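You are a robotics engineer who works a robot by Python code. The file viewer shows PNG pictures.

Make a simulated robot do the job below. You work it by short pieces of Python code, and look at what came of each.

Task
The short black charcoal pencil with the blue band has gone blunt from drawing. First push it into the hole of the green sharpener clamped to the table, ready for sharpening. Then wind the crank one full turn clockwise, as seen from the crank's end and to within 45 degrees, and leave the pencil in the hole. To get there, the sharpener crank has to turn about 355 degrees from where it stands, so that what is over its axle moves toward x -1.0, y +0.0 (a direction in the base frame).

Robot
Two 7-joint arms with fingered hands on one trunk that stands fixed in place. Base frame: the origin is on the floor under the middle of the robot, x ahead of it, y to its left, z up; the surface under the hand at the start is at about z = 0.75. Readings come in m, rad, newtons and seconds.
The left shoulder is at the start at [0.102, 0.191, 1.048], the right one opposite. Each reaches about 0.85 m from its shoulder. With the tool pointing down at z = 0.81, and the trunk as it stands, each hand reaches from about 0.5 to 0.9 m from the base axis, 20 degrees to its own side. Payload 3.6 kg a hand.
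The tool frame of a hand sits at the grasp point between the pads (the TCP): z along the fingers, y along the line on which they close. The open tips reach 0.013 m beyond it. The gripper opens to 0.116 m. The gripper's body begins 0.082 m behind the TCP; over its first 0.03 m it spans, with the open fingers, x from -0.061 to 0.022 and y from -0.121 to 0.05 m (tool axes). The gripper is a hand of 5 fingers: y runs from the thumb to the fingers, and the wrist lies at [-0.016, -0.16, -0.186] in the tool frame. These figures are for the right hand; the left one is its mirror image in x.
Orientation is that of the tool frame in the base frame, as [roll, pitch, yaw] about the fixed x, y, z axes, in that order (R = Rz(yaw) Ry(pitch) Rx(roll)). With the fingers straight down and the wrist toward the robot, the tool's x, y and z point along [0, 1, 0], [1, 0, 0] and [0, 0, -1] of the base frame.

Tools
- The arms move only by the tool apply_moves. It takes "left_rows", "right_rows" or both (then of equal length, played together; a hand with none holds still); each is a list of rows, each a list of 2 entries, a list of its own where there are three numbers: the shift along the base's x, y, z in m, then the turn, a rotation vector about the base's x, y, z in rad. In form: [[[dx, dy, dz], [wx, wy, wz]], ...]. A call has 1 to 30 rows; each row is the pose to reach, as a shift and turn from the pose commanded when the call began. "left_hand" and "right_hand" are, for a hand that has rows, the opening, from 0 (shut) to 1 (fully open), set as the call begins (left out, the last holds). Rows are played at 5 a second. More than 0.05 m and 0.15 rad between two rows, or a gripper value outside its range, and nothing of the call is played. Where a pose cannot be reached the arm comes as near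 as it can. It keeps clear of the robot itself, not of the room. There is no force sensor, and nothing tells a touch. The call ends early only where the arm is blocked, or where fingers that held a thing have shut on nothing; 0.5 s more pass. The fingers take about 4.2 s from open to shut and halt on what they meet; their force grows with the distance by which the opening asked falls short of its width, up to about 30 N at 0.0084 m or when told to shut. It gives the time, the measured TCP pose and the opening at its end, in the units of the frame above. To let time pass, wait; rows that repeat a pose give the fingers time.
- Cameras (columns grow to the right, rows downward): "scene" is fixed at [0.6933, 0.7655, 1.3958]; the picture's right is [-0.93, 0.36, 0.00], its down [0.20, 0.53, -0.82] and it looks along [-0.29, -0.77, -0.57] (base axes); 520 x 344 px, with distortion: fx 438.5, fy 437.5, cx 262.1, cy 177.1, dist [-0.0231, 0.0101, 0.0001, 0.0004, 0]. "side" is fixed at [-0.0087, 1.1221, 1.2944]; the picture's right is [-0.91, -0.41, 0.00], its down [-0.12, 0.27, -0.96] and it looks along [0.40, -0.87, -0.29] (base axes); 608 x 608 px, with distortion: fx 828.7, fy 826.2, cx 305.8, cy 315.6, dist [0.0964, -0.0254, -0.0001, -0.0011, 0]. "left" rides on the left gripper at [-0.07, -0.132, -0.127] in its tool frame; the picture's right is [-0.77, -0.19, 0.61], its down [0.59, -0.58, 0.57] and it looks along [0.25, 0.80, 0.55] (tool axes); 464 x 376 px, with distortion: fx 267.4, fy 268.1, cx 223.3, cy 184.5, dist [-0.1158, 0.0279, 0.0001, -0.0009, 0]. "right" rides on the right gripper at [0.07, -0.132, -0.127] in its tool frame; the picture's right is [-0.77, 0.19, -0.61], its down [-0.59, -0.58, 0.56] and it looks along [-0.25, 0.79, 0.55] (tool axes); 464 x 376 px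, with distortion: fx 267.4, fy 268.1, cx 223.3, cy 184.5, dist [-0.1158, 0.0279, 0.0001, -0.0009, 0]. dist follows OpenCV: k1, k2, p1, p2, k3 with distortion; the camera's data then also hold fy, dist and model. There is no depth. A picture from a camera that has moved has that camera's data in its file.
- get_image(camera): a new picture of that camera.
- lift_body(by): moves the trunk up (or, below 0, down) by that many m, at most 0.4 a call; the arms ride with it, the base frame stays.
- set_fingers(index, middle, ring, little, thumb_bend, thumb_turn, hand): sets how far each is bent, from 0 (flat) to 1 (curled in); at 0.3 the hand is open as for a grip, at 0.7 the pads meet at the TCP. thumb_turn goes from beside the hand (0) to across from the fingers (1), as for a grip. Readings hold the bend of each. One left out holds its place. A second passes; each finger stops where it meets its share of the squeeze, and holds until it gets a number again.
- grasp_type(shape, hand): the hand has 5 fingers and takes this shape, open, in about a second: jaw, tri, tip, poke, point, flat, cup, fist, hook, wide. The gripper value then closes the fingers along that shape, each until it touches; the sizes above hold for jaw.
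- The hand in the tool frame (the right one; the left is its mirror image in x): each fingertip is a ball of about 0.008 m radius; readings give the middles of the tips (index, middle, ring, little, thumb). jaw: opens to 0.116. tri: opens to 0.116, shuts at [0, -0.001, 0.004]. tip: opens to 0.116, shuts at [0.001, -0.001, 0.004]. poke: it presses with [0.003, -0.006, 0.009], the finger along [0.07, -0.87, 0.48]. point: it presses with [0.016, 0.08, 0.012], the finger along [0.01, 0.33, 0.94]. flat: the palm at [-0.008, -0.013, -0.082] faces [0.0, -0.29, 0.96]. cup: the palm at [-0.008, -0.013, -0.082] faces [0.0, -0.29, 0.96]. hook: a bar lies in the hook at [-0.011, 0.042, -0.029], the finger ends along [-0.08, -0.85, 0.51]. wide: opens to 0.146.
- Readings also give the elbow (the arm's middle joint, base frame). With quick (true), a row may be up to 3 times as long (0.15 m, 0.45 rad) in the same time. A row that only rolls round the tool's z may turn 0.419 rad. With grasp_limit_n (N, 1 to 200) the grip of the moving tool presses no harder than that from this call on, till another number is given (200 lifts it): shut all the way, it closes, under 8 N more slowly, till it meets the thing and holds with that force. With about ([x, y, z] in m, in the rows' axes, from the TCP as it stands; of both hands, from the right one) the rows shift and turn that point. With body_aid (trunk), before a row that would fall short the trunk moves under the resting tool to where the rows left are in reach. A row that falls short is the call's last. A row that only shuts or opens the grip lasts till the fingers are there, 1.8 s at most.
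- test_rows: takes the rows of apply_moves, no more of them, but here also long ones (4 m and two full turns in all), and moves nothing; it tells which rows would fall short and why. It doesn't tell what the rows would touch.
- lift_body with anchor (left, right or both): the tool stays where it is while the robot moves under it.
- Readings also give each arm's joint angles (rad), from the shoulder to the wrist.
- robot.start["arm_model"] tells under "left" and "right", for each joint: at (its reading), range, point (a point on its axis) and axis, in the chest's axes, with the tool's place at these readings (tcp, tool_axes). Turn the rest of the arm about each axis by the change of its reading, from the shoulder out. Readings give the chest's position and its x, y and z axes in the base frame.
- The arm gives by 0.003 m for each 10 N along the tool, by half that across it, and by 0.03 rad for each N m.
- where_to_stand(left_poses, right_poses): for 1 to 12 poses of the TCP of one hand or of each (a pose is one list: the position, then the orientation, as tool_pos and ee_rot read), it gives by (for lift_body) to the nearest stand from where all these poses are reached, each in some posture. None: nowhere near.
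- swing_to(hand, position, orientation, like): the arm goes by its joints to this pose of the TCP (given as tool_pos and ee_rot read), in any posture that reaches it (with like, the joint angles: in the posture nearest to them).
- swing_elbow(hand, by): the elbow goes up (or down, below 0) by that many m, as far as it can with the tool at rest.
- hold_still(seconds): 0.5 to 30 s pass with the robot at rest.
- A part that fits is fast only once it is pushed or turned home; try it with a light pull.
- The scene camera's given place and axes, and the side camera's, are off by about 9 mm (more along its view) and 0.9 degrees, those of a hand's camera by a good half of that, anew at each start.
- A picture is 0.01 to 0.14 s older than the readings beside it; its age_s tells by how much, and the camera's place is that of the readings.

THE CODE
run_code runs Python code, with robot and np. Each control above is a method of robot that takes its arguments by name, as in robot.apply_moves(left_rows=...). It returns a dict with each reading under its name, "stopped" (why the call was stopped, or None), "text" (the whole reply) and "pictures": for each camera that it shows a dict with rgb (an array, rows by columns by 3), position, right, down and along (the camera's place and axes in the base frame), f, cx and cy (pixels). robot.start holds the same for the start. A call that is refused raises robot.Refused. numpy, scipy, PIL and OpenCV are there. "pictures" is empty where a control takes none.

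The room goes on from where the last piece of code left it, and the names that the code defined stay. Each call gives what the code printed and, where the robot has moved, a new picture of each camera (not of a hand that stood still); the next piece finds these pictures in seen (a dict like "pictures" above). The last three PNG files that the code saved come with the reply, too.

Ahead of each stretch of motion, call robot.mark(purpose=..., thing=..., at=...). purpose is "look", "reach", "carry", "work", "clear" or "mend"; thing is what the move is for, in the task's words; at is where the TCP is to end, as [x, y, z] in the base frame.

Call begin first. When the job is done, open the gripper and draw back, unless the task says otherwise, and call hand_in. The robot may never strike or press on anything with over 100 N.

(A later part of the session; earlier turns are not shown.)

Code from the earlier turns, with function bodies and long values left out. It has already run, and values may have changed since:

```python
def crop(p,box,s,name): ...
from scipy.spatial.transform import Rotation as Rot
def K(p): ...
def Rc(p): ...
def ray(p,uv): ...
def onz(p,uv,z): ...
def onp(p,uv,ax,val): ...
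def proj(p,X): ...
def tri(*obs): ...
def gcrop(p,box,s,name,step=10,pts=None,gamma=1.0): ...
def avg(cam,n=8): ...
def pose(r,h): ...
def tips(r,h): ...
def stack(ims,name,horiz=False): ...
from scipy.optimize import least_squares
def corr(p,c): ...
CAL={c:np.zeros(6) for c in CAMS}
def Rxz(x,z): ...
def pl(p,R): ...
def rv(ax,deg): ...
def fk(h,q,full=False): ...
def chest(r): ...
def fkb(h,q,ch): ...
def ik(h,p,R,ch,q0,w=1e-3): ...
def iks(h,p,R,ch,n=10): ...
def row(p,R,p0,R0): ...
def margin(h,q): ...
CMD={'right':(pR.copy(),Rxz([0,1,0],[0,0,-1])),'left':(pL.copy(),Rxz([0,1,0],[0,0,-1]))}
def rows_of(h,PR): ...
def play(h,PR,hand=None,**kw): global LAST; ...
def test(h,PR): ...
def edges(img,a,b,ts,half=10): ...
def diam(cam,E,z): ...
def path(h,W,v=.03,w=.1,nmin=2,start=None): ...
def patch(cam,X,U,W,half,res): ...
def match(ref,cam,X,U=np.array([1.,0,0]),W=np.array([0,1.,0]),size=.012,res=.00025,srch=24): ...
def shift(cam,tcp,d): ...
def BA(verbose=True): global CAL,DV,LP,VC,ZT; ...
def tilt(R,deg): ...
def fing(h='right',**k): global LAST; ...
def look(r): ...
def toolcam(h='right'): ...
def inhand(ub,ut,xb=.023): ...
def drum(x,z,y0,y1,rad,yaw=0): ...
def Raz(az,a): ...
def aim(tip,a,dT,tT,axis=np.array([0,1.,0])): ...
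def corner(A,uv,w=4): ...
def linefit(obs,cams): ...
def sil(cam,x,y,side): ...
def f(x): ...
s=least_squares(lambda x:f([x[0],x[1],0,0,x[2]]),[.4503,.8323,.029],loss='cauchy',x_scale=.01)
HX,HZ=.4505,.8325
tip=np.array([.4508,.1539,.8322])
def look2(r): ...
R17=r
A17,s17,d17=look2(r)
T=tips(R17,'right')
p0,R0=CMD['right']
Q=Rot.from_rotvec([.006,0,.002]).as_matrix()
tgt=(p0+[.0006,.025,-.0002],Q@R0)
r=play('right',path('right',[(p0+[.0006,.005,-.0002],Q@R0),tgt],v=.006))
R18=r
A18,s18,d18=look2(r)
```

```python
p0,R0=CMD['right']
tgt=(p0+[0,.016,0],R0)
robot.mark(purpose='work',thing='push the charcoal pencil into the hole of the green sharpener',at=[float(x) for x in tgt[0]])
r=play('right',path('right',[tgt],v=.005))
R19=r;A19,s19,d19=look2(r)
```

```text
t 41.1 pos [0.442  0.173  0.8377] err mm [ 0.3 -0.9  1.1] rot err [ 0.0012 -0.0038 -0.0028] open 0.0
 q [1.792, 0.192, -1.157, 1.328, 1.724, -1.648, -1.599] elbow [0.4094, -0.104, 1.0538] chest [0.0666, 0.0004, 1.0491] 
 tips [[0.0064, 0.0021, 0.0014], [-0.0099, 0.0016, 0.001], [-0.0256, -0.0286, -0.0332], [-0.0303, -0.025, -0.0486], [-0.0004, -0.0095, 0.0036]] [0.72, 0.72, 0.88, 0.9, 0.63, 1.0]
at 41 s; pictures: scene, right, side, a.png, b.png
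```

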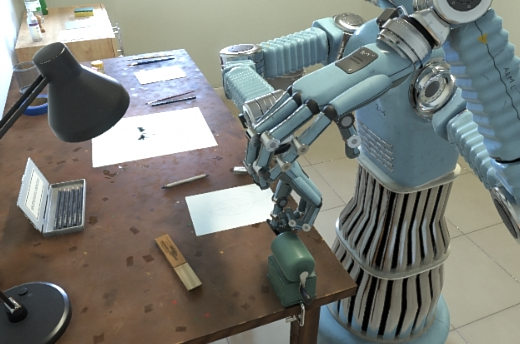

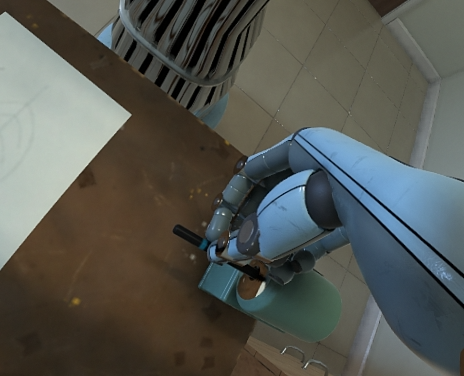

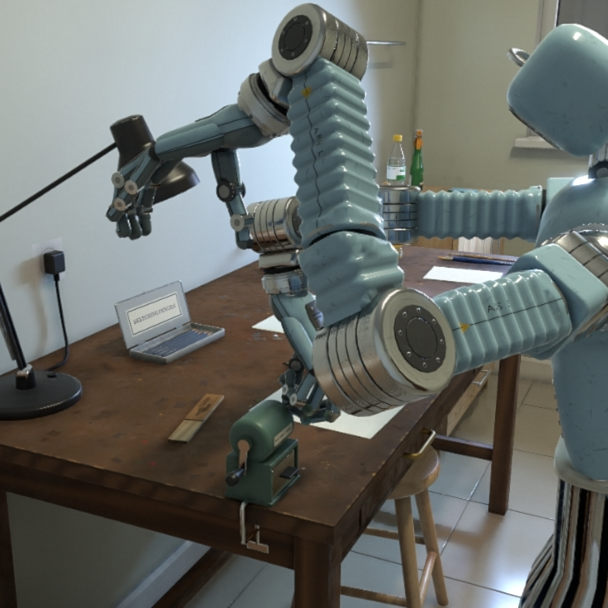

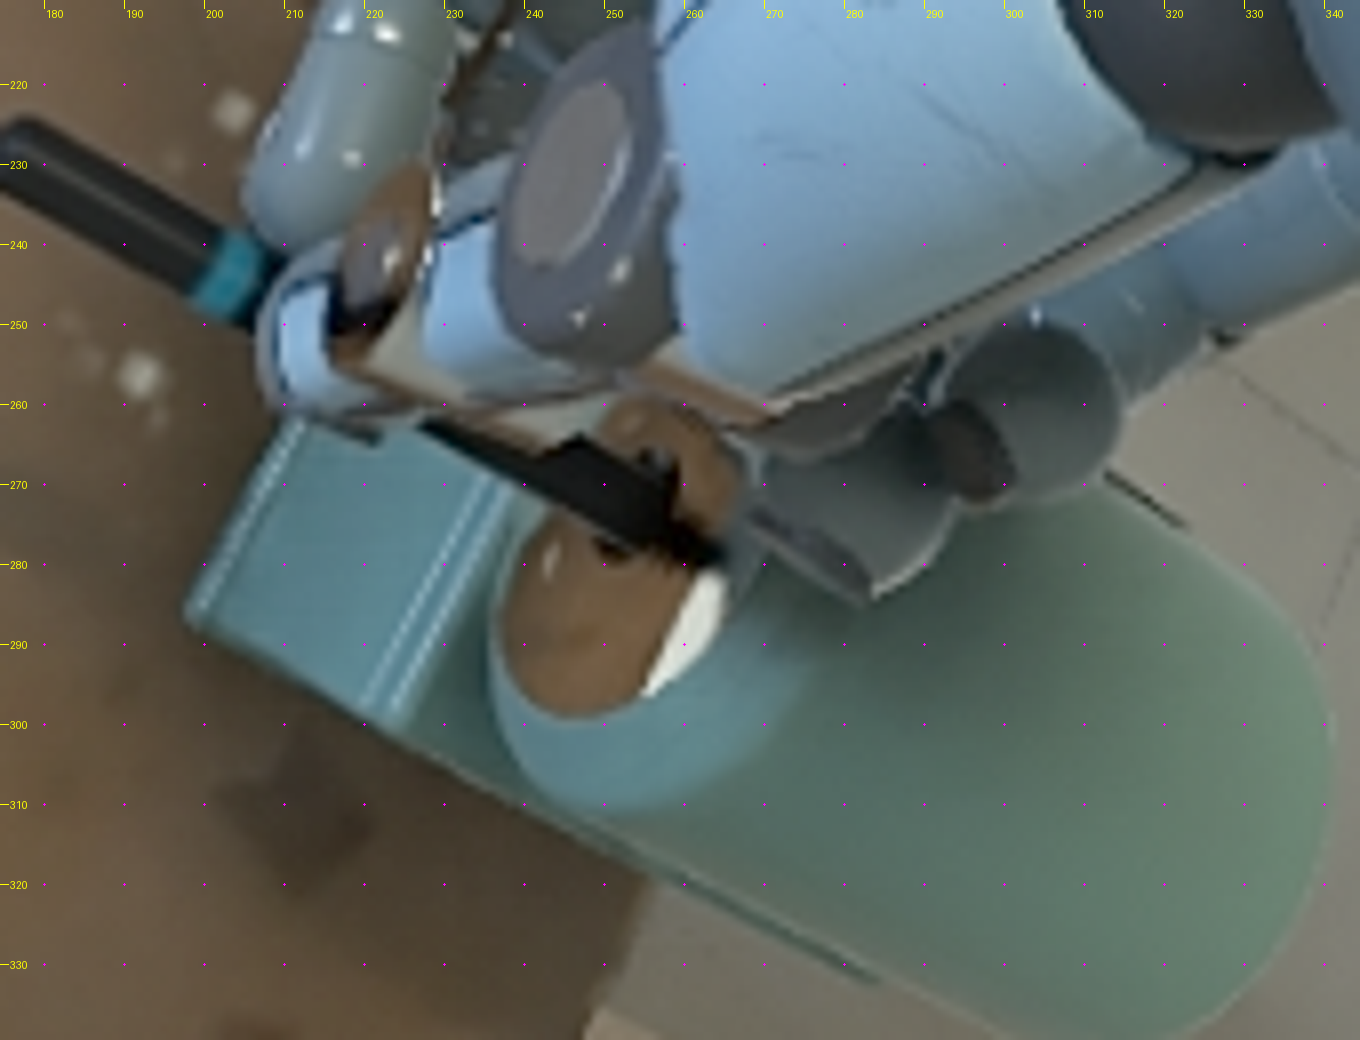

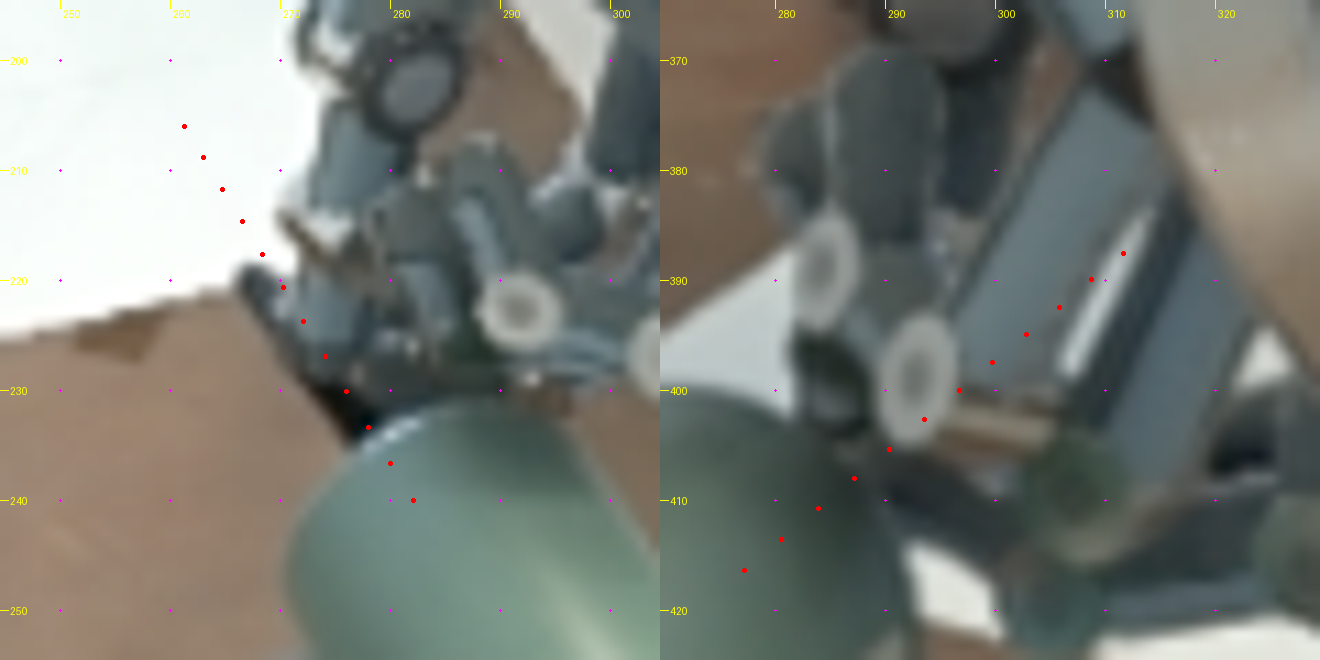

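```python
def refine(A,r,h='right'):
    c=corr(A,CAL[h]);tcp=np.array(r[h+'_tool_pos']);obs=[]
    for n in('pC','pD','y3','w3'):
        m=match(VC['r16'],c,LP[n],size=.008)
        if m and m[0]>.9: obs.append((LP[n],m[1]))
    for X in(np.array([.4821,.2108,.753]),):
        m=match(VC['r16'],c,X,size=.005)
        if m and m[0]>.9: obs.append((X,m[1]))
    def f(d):
        q=shift(c,tcp,d);return np.concatenate([d[:3]/.0007,d[3:]/.002]+[(proj(q,X)-uv)/.3 for X,uv in obs])
    s=least_squares(f,np.zeros(6),x_scale=.001);print(len(obs),'pose corr',s.x,'cost',round(s.cost,1));return shift(c,tcp,s.x),tcp+s.x[:3]
c18,p18=refine(A18,R18);c19,p19=refine(A19,R19)
print('butt18',onz(c18,(189.8,231.3),HZ),p18)
X,e=tri((c19,(176.3,228)),(VC['sc'],(267.7,220.3)));print('butt19',X,e,p19)
p,R=pose(R19,'right');print((X-p19)@R,(np.array([.4501,.2105,HZ])-p19)@R)
print('hole',tri((VC['r15'],(297.1,16.5)),(VC['r16'],(337,322.3)),(c19,(253.5,272.6))))
gcrop(A19,(160,205,280,305),11,'a.png',gamma=.6)
```

```text
3 pose corr [-0.0002 -0.0013  0.0003 -0.0007 -0.0004  0.0011] cost 5.2
4 pose corr [-0.0006 -0.0017  0.0001 -0.0011  0.0002  0.0005] cost 5.6
butt18 [0.45   0.1323 0.8325] [0.4411 0.1574 0.8364]
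butt19 [0.4521 0.1399 0.8259] [array([ 0.2, -0.2]), array([-0.1,  0. ])] [0.4414 0.1713 0.8378]
[ 0.0314 -0.0036  0.0155] [-0.0393 -0.0019  0.0098]
hole (array([0.4503, 0.2119, 0.8313]), [array([0.1, 0.1]), array([0.1, 0. ]), array([ 0. , -0.2])])
at 41 s; pictures: a.png
```

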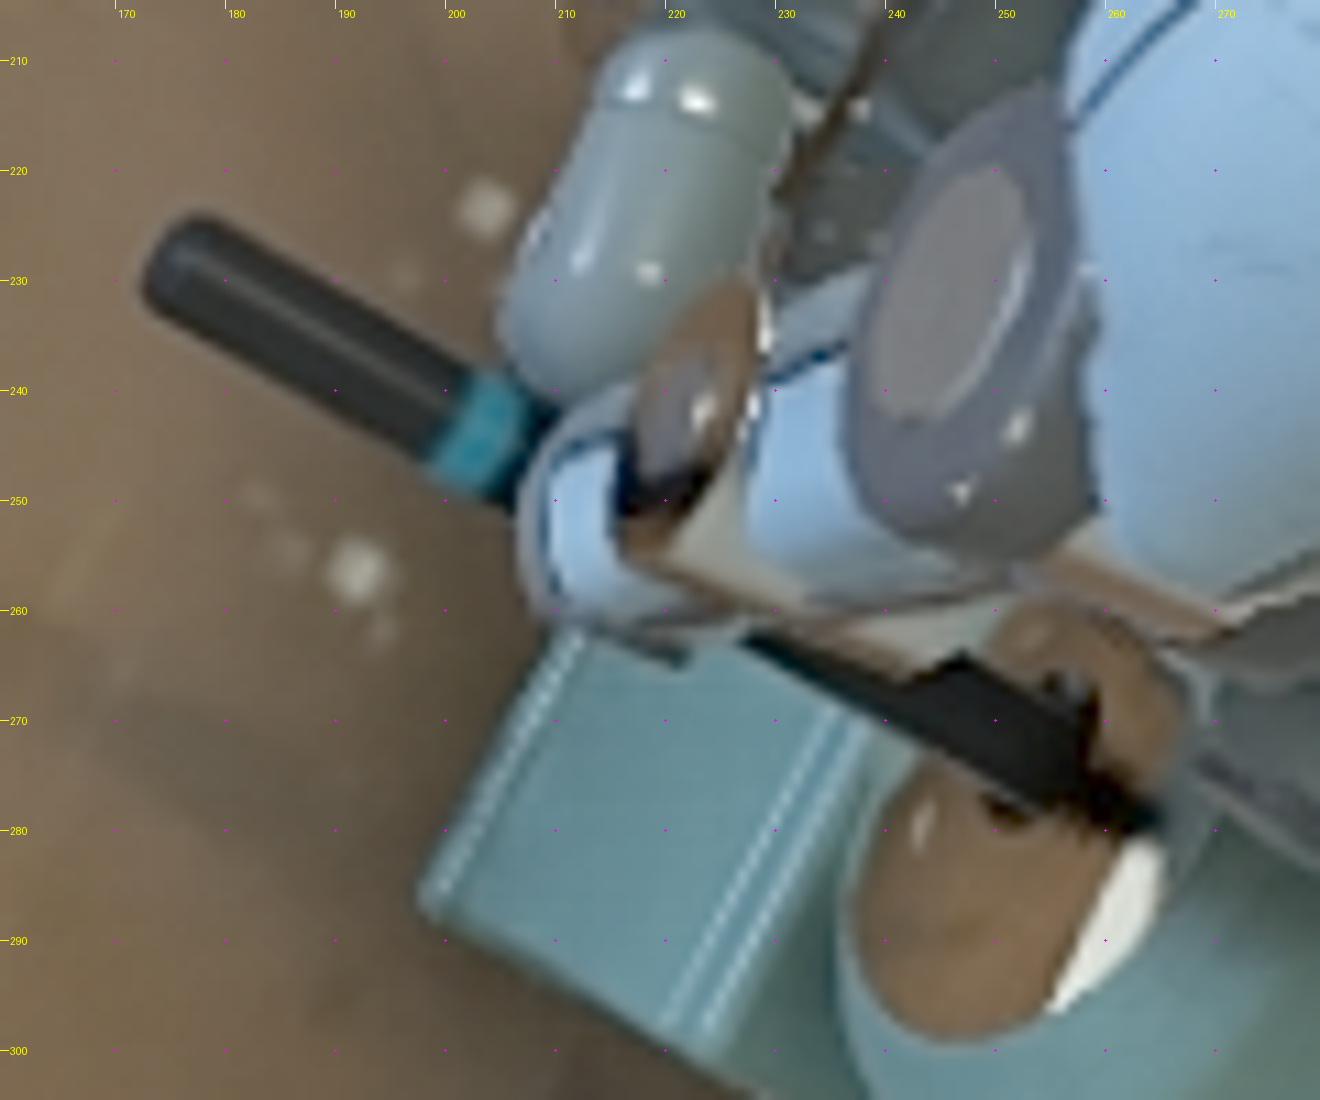

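```python
HO=np.array([.4503,.2115,.8320])
bt=np.array([.4518,.1399,.8265]);dd=HO-[0,0,.0007]-bt;dd/=np.linalg.norm(dd)
gT=np.array([0,-.002,.004]);ex=np.array([-1.,0,0])
tg=aim(bt+.023*dd+[0,.001,0],35,ex,gT,dd);p0,R0=CMD['right'];print(tg[0],p0)
mid=(tg[0]-tg[1][:,2]*.010,tg[1])
robot.mark(purpose='mend',thing='short black charcoal pencil with the blue band',at=[float(x) for x in tg[0]])
r=play('right',path('right',[mid,tg],v=.0035,w=.03),hand=.2,grasp_limit_n=16)
R20=r;A20,s20,d20=look2(r)
gcrop(A20,(160,190,300,305),10,'a.png',gamma=.6)
```

```text
[0.4474 0.1636 0.8302] [0.4417 0.1739 0.8366]
t 43.2 pos [0.4472 0.1631 0.8304] err mm [-0.2 -0.5  0.2] rot err [-0.006   0.0038 -0.0019] open 0.0235
 q [1.758, 0.225, -1.154, 1.358, 1.712, -1.644, -1.669] elbow [0.4143, -0.1158, 1.0475] chest [0.0667, 0.0005, 1.0491] 
 tips [[0.0085, 0.0198, 0.0049], [-0.0099, 0.0196, 0.003], [-0.0261, -0.0275, -0.0506], [-0.0379, -0.0284, -0.0595], [0.0008, -0.0193, 0.0052]] [0.62, 0.62, 0.94, 0.96, 0.61, 1.0]
at 43 s; pictures: scene, right, side, b.png, a.png
```

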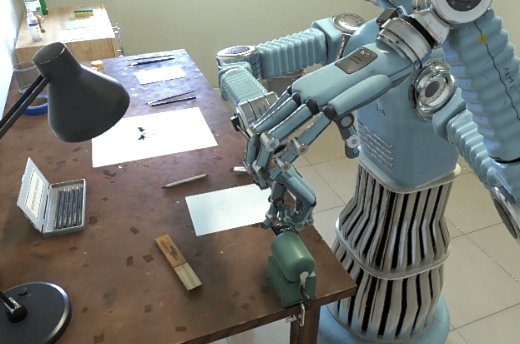

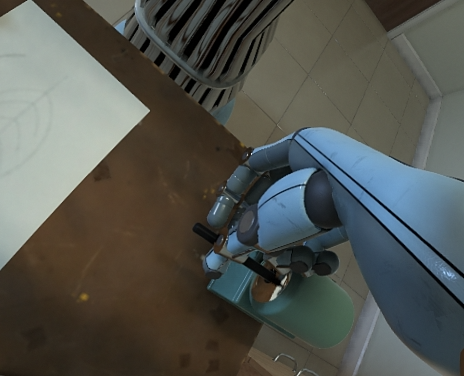

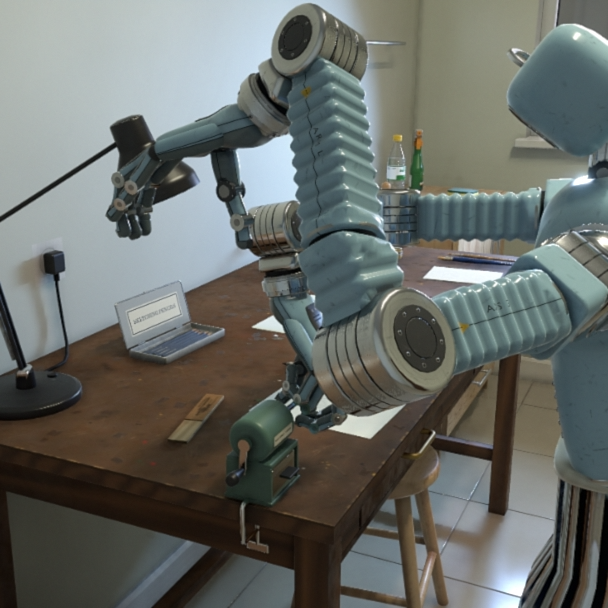

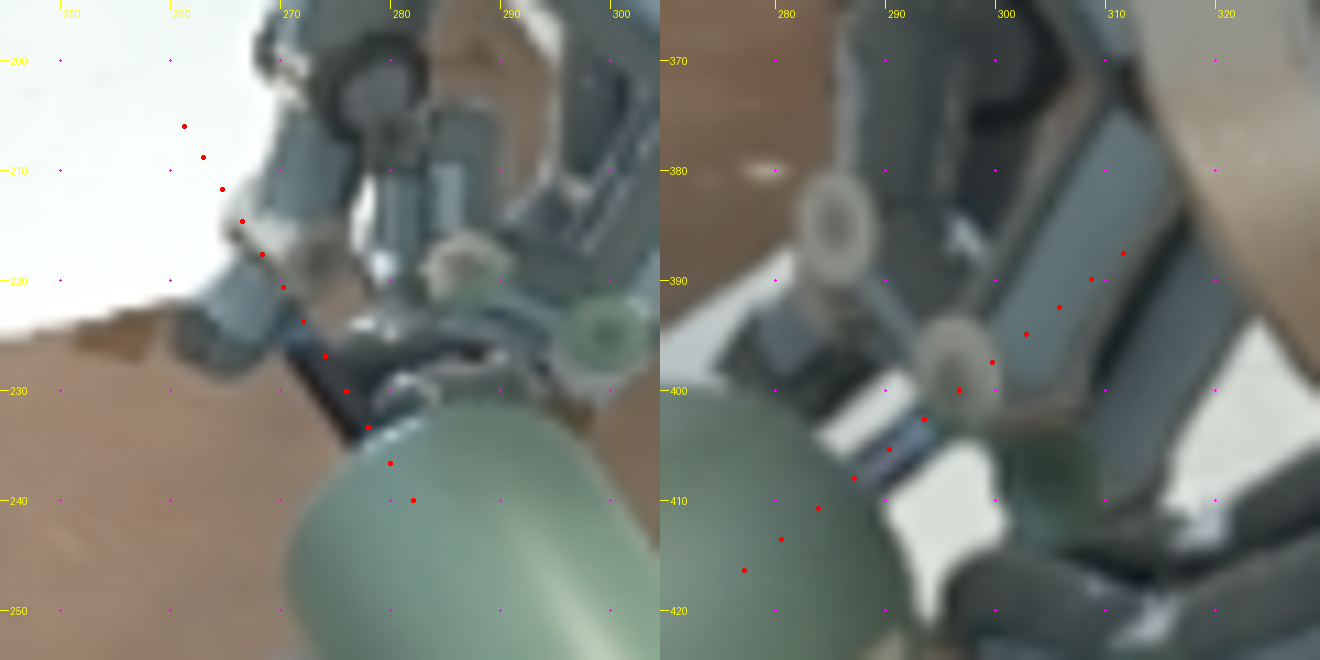

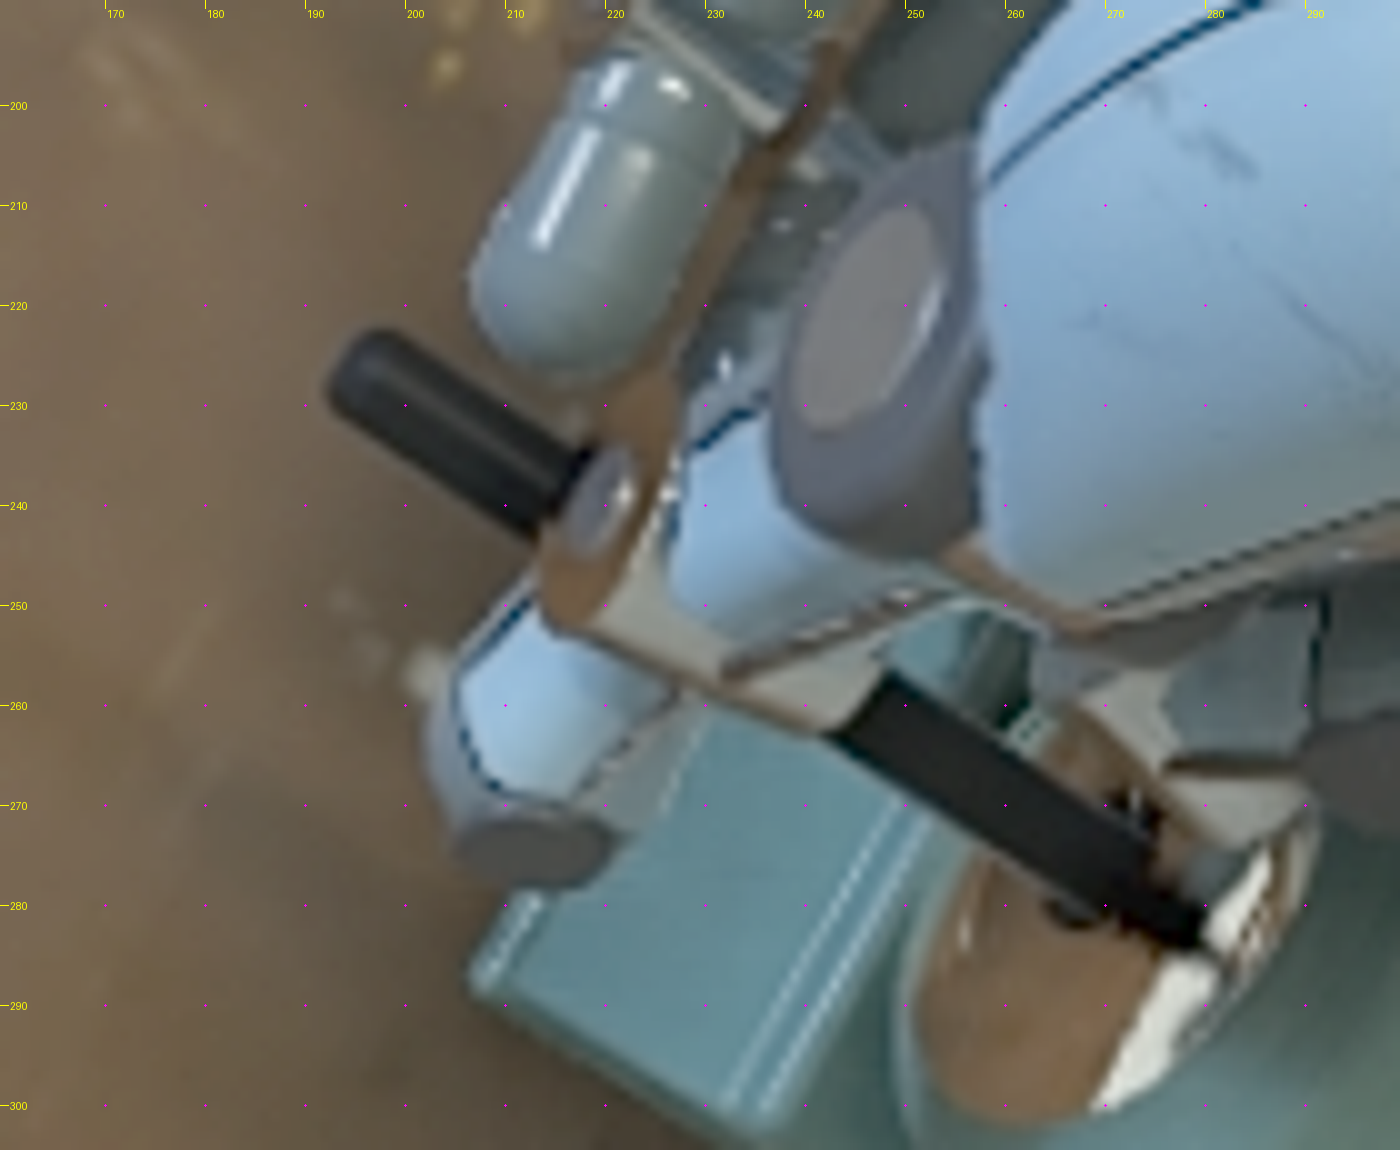

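```python
c20,p20=refine(A20,R20)
cams={'r':c20,'sc':VC['sc'],'sd':VC['sd']}
E={'r':np.vstack([edges(A20['rgb'],(202,230),(211,236.5),[0,.5,1],9),edges(A20['rgb'],(250,263),(256,267),[0,.5,1],9)]),'sd':edges(d20['rgb'],(293,404),(290,406.3),[0,.5,1],4.5)}
obs=[(v,e.mean(0)) for v in E for e in E[v]]+[('r15',np.array([297.1,16.5]))];cams['r15']=VC['r15']
x=linefit(obs,cams);print(x)
pt=lambda y:np.array([x[0]+x[2]*(y-.155),y,x[1]+x[3]*(y-.155)])
p,R=pose(R20,'right');print(pt(.2115),pt(.162),(pt(.162)-p20)@R,onz(c20,(195.8,226),pt(.14)[2]))
```

```text
3 pose corr [ 0.0003 -0.0004  0.0008  0.0002 -0.0007  0.0006] cost 3.4
[-0.05  0.03  0.05  0.06 -0.1  -0.05 -0.06  0.03  0.04  0.15]
[ 0.4522  0.829  -0.0273  0.0615]
[0.4507 0.2115 0.8324] [0.452  0.162  0.8294] [ 0.0009 -0.0027  0.004 ] [0.4524 0.1388 0.828 ]
at 43 s; pictures: none, as the robot has not moved
```

```python
p0,R0=CMD['right']
r=play('right',[(p0+R0[:,2]*.0005,R0)]*4,hand=0,grasp_limit_n=16)
R21=r;A21,s21,d21=look2(r)
gcrop(A21,(160,190,300,305),10,'a.png',gamma=.6)
c21,p21=refine(A21,R21)
```

```text
t 45.5 pos [0.4506 0.1625 0.8289] err mm [ 2.9 -1.2 -0.9] rot err [-0.005   0.0019 -0.004 ] open 0.0089
 q [1.756, 0.227, -1.155, 1.353, 1.709, -1.644, -1.676] elbow [0.4166, -0.118, 1.045] chest [0.0671, 0.0003, 1.0481] 
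 tips [[0.0075, 0.0023, 0.0032], [-0.0086, 0.0056, 0.0025], [-0.0261, -0.0282, -0.0629], [-0.0379, -0.0274, -0.0713], [0.0, -0.0073, 0.0015]] [0.71, 0.71, 1.0, 1.0, 0.64, 1.0]
3 pose corr [-0.0012 -0.0007  0.0002  0.0001  0.0002  0.0014] cost 6.0
at 46 s; pictures: scene, right, side, b.png, a.png
```

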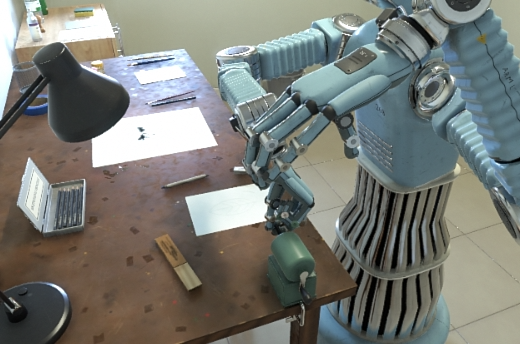

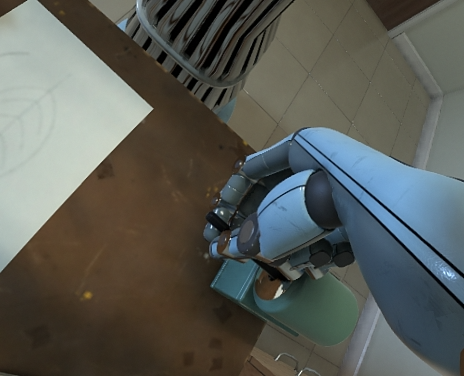

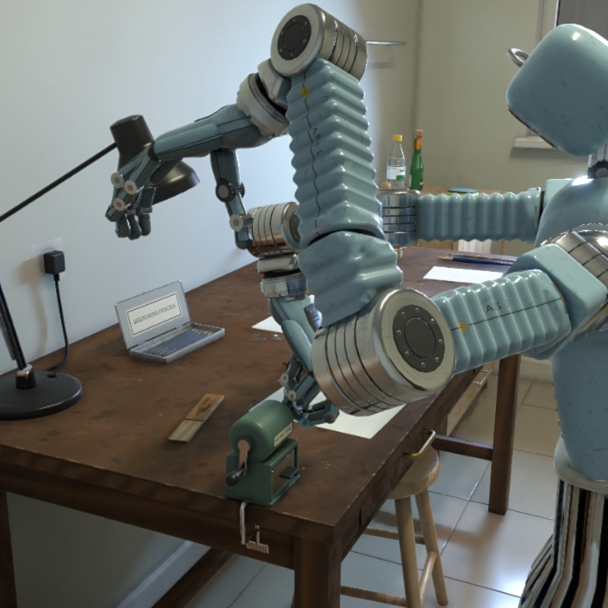

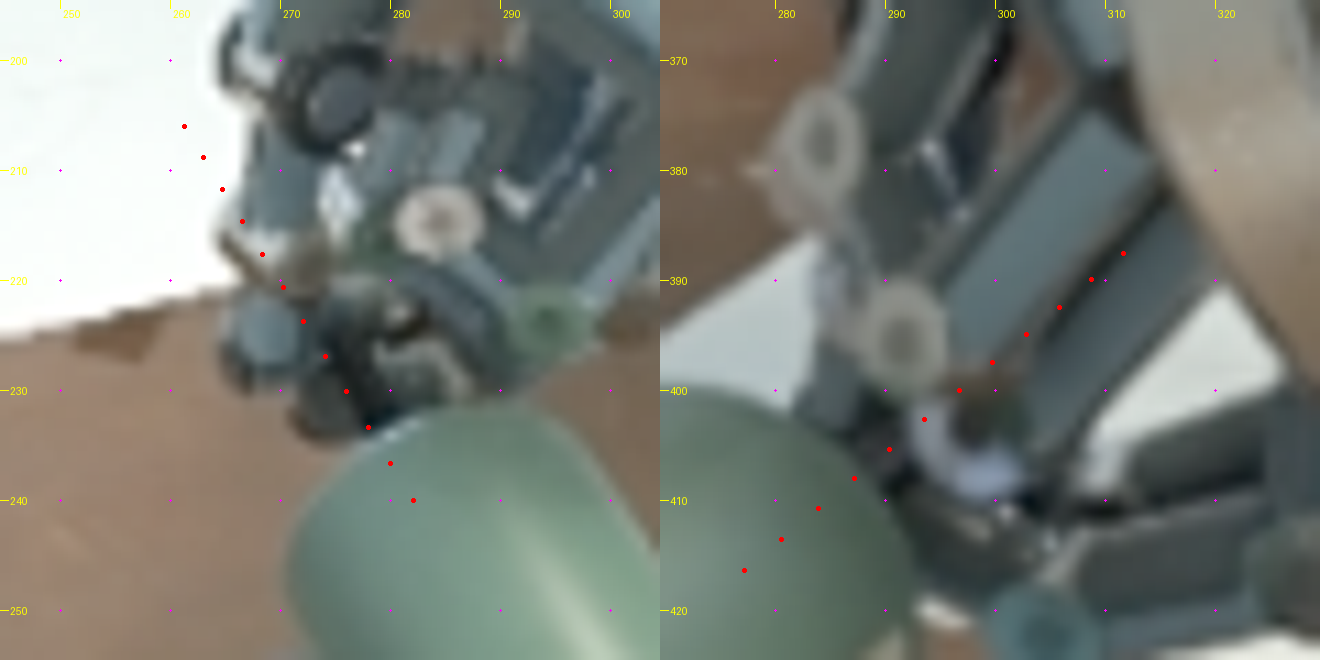

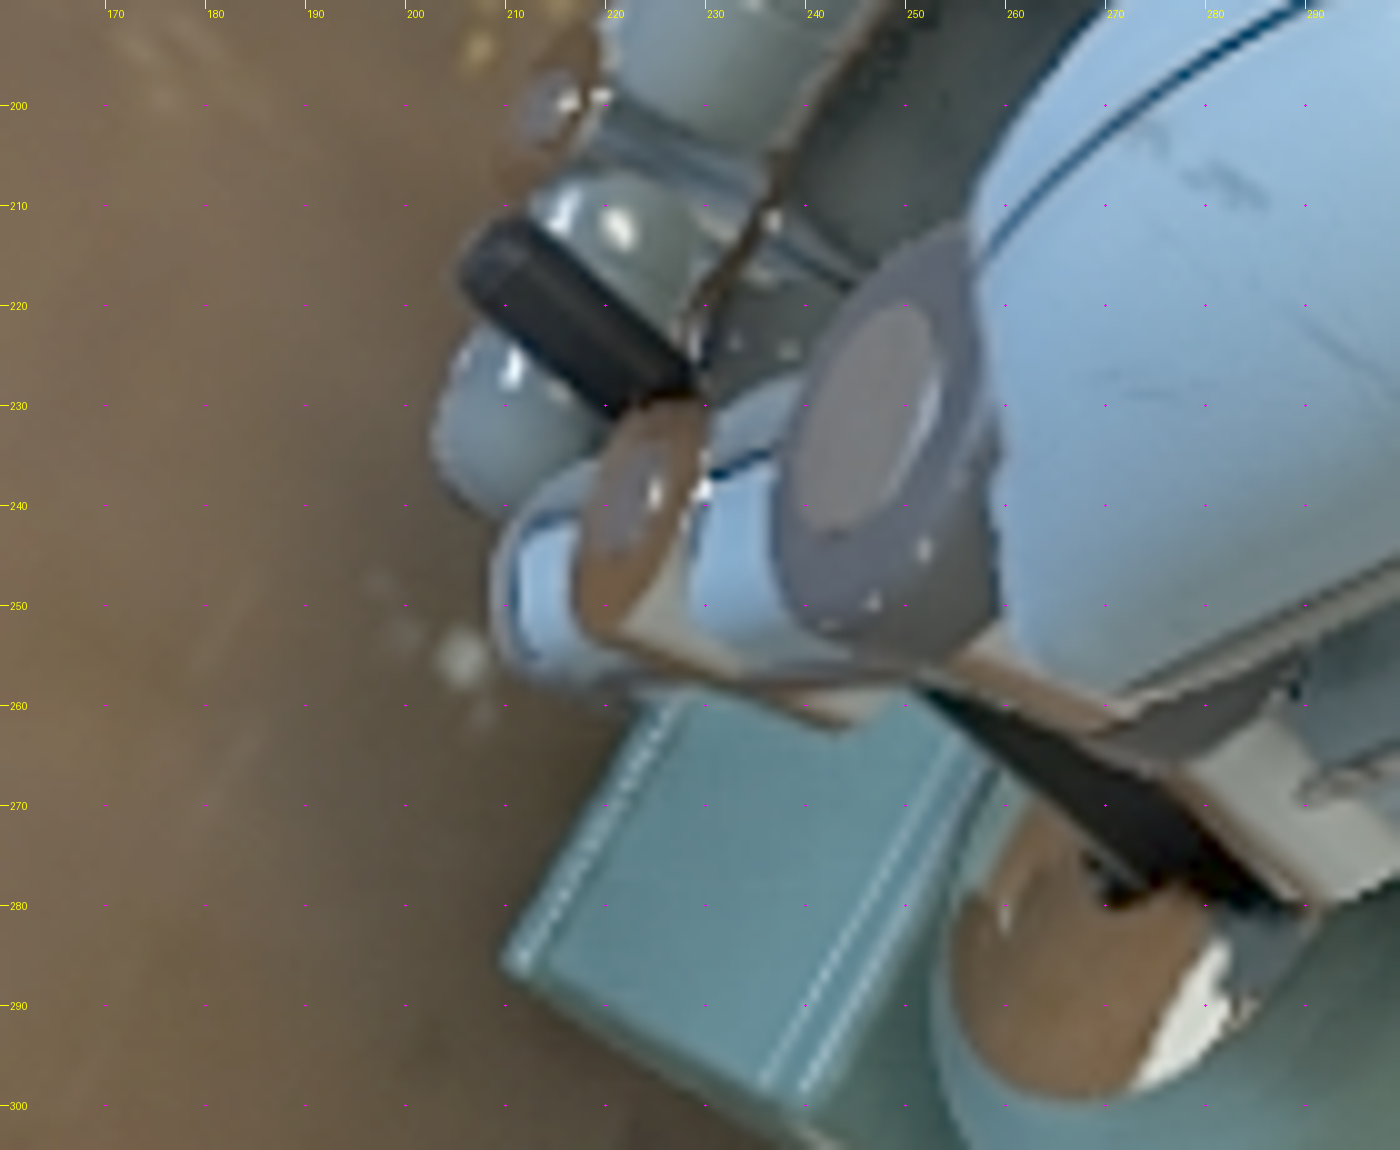

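```python
p0,R0=CMD['right'];mT=np.array([-.0099,.0196,.004])
butt=np.array([.4522,.1385,.8282])
back=p0+R0[:,0]*.054
pre=butt-[0,.018,0]-R0@mT;print(back,pre)
robot.mark(purpose='reach',thing='rear end of the charcoal pencil',at=[float(x) for x in pre])
PR=[(p0,R0)]*3+path('right',[(back,R0),(pre,R0)],v=.012)
r=play('right',PR,hand=.2,grasp_limit_n=30)
R22=r;A22,s22,d22=look2(r)
c22,p22=refine(A22,R22);print(tips(r,'right'))
```

```text
[0.4488 0.1098 0.8261] [0.4662 0.1099 0.842 ]
t 48.9 pos [0.467  0.1104 0.8419] err mm [ 0.8  0.5 -0.1] rot err [-0.0029 -0.0001 -0.0042] open 0.0231
 q [1.714, 0.382, -1.115, 1.482, 1.73, -1.688, -1.702] elbow [0.4217, -0.1672, 1.0463] chest [0.0666, 0.0002, 1.0482] 
 tips [[0.0085, 0.0194, 0.0044], [-0.0089, 0.0199, 0.0041], [-0.0251, -0.027, -0.0509], [-0.0374, -0.0291, -0.06], [0.0001, -0.0202, 0.005]] [0.62, 0.62, 0.95, 0.96, 0.61, 1.0]
4 pose corr [-0.0003 -0.0009  0.0003 -0.0006  0.0003  0.0004] cost 1.7
[[0.4538 0.1026 0.8266]
 [0.4529 0.12   0.8277]
 [0.4595 0.1317 0.9006]
 [0.4558 0.1433 0.91  ]
 [0.4864 0.1101 0.8494]]
at 49 s; pictures: scene, right, side, a.png, b.png
```

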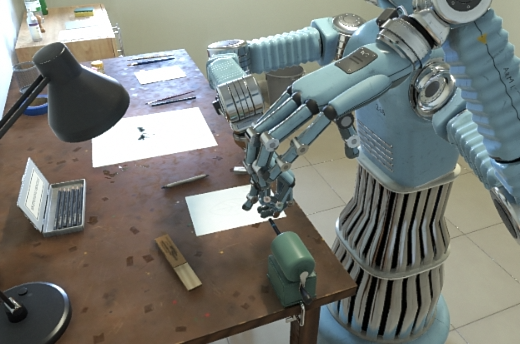

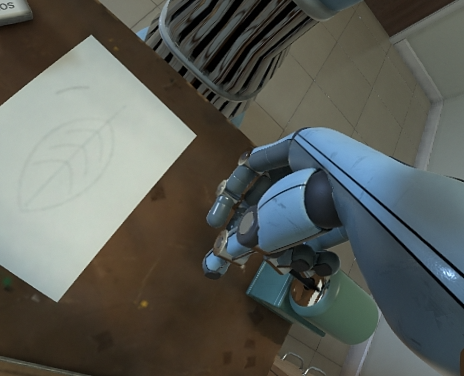

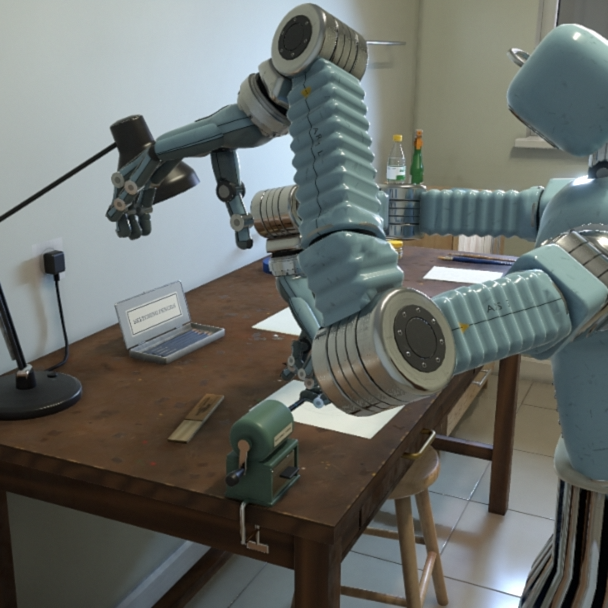

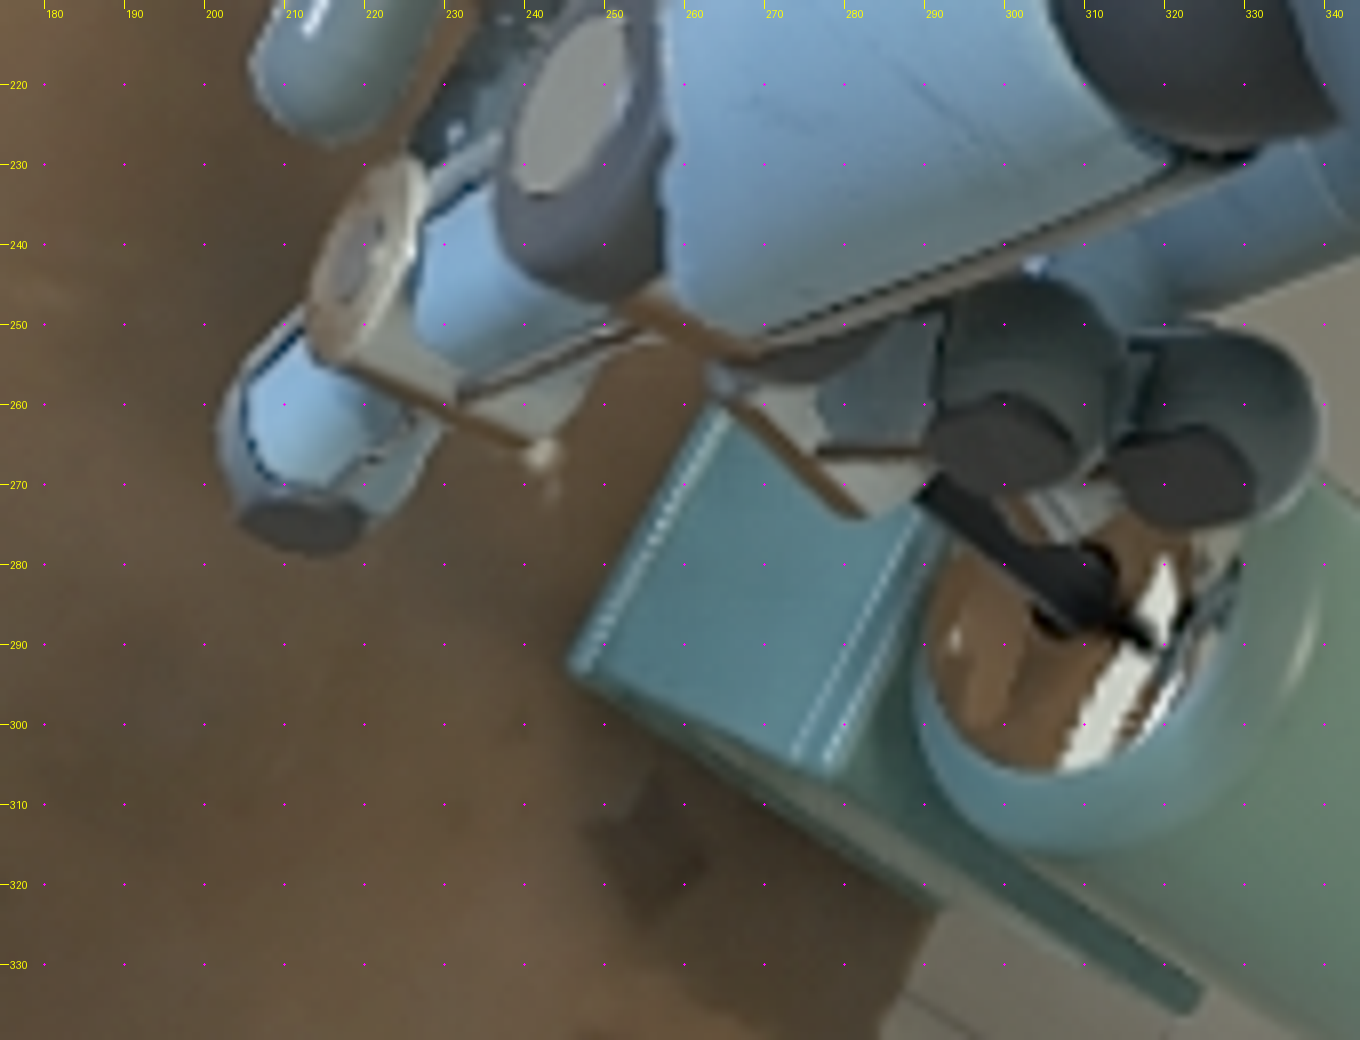

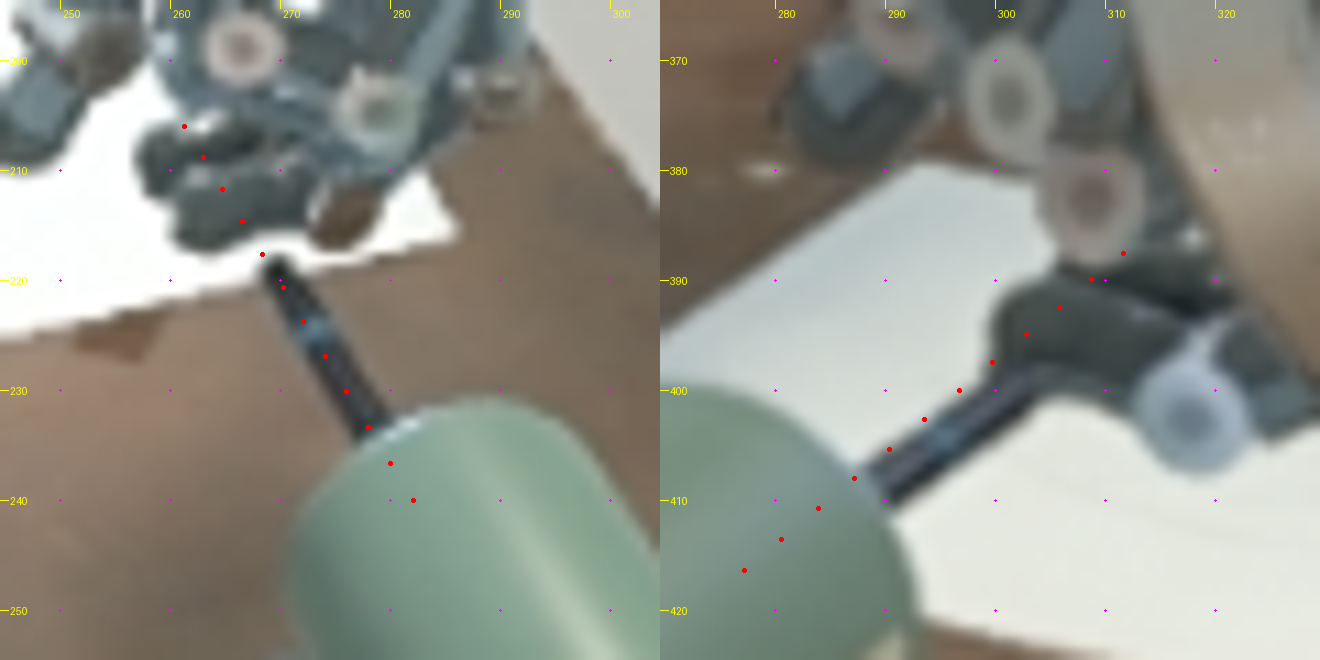

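```python
def band(img,uv,w=4):
    a=img['rgb'].astype(float);u,v=int(round(uv[0])),int(round(uv[1]));p=a[v-w:v+w+1,u-w:u+w+1]
    m=(p[...,1]+p[...,2])/2-p[...,0];m=np.clip(m-.55*m.max(),0,None);vv,uu=np.mgrid[v-w:v+w+1,u-w:u+w+1]
    return np.array([(uu*m).sum(),(vv*m).sum()])/m.sum()
cams={'sc':VC['sc'],'sd':VC['sd'],'r15':VC['r15']}
E={'sc':edges(s22['rgb'],(271.5,222.5),(277.5,231.5),np.linspace(0,1,5),4),'sd':edges(d22['rgb'],(298.5,402),(291,407.5),np.linspace(0,1,5),4.5)}
obs=[(v,e.mean(0)) for v in E for e in E[v]]+[('r15',np.array([297.1,16.5]))]
x=linefit(obs,cams);print(x)
def ony(cam,uv,x):
    ys=np.arange(.1,.22,.0001);P=np.c_[x[0]+x[2]*(ys-.155),ys,x[1]+x[3]*(ys-.155)];return P[np.argmin(np.linalg.norm(proj(cam,P)-uv,axis=1))]
print('butt',ony(VC['sc'],(269.6,219.3),x))
b1,b2=band(s22,(273,224.7),2),band(d22,(295.5,404.3),2);print(b1,b2,ony(VC['sc'],b1,x),ony(VC['sd'],b2,x))
T=tips(R22,'right')+(p22-R22['right_tool_pos'])
stack([gcrop(s22,(250,200,290,240),16,'b.png',gamma=.7,pts=proj(VC['sc'],T)),gcrop(d22,(283,380,323,420),16,'b.png',gamma=.5,pts=proj(VC['sd'],T))],'b.png',True)
print('middle DIP cap',tri((VC['sc'],(275.7,214.3)),(VC['sd'],(317.8,402.7))))
```

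```text
[-0.01 -0.01 -0.04 -0.01  0.1  -0.   -0.03  0.04  0.01 -0.03 -0.03]
[0.4481 0.8292 0.0343 0.0393]
butt [0.4477 0.1411 0.8286]
[273.0753 224.5914] [295.3062 404.1914] [0.4483 0.1597 0.8293] [0.4483 0.1582 0.8293]
middle DIP cap (array([0.4289, 0.1261, 0.8235]), [array([-0. ,  0.1]), array([ 0.1, -0.1])])
at 49 s; pictures: b.png
```

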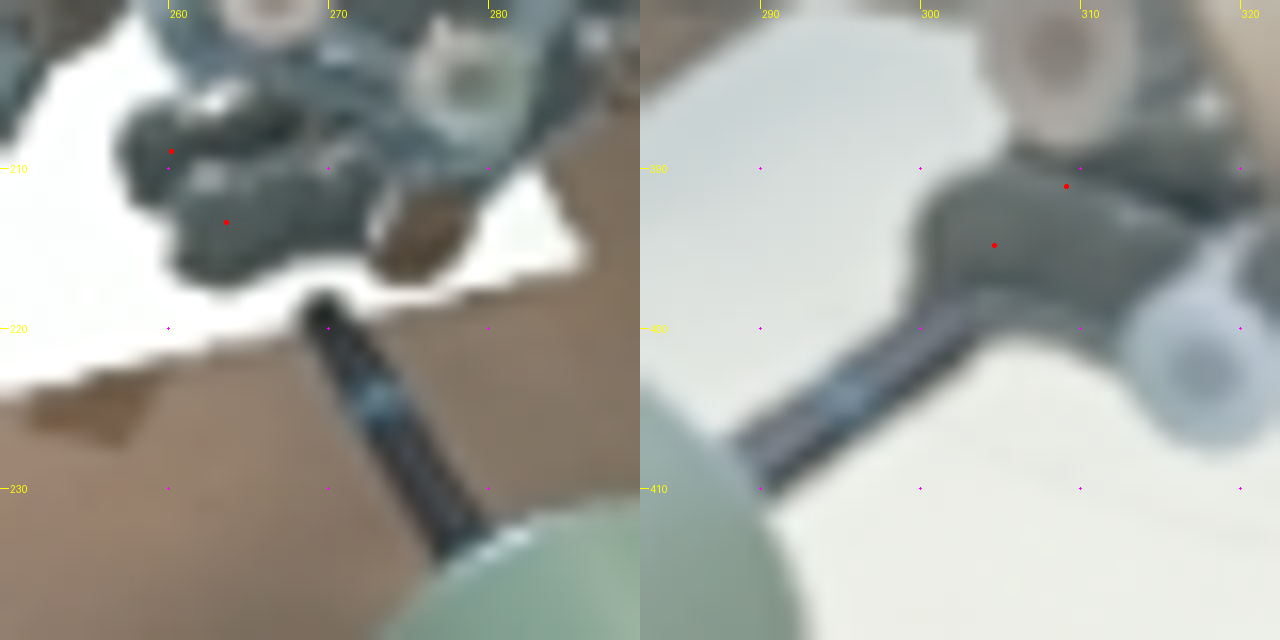

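```python
p0,R0=CMD['right']
w1=p0+[-.003,.010,.001];w2=p0+[-.0015,.0185,.003]
robot.mark(purpose='work',thing='press the charcoal pencil home in the sharpener hole',at=[float(x) for x in w2])
r=play('right',path('right',[(w1,R0),(w2,R0)],v=.004))
def meas(r,us=(273,224.7),ud=(295.5,404.3)):
    A=avg('right',3);s=avg('scene',6);d=avg('side',6);c,p=refine(A,r);T=tips(r,'right')+(p-r['right_tool_pos']);print('tcp',p,'middle',T[1])
    b1,b2=band(s,us,3),band(d,ud,3);print('band',b1,b2,tri((VC['sc'],b1),(VC['sd'],b2)))
    stack([gcrop(s,(250,200,290,240),16,'b.png',gamma=.7,pts=proj(VC['sc'],T)),gcrop(d,(278,380,318,420),16,'b.png',gamma=.5,pts=proj(VC['sd'],T))],'b.png',True)
    return A,s,d
print('before',tri((VC['sc'],b1),(VC['sd'],b2)))
R23=r;A23,s23,d23=meas(r)
```

```text
t 50.8 pos [0.4649 0.1245 0.8441] err mm [ 0.2 -3.9 -0.9] rot err [-0.0089  0.0008 -0.0001] open 0.0232
 q [1.749, 0.337, -1.134, 1.428, 1.742, -1.681, -1.703] elbow [0.4233, -0.1511, 1.0518] chest [0.0674, -0.0003, 1.0502] 
 tips [[0.0085, 0.0194, 0.0044], [-0.0089, 0.0199, 0.0041], [-0.0251, -0.027, -0.0509], [-0.0374, -0.0291, -0.06], [0.0001, -0.0202, 0.005]] [0.62, 0.62, 0.95, 0.96, 0.61, 1.0]
before (array([0.4483, 0.1598, 0.8301]), [array([ 0. , -0.3]), array([-0.2,  0.3])])
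4 pose corr [-0.001  -0.001  -0.0007  0.0004  0.0007  0.0001] cost 3.7
tcp [0.4639 0.1235 0.8434] middle [0.4498 0.133  0.8291]
band [272.7164 224.7749] [294.4965 404.1389] (array([0.4493, 0.1602, 0.8302]), [array([ 0. , -0.2]), array([-0.2,  0.3])])
at 51 s; pictures: scene, right, side, b.png
```

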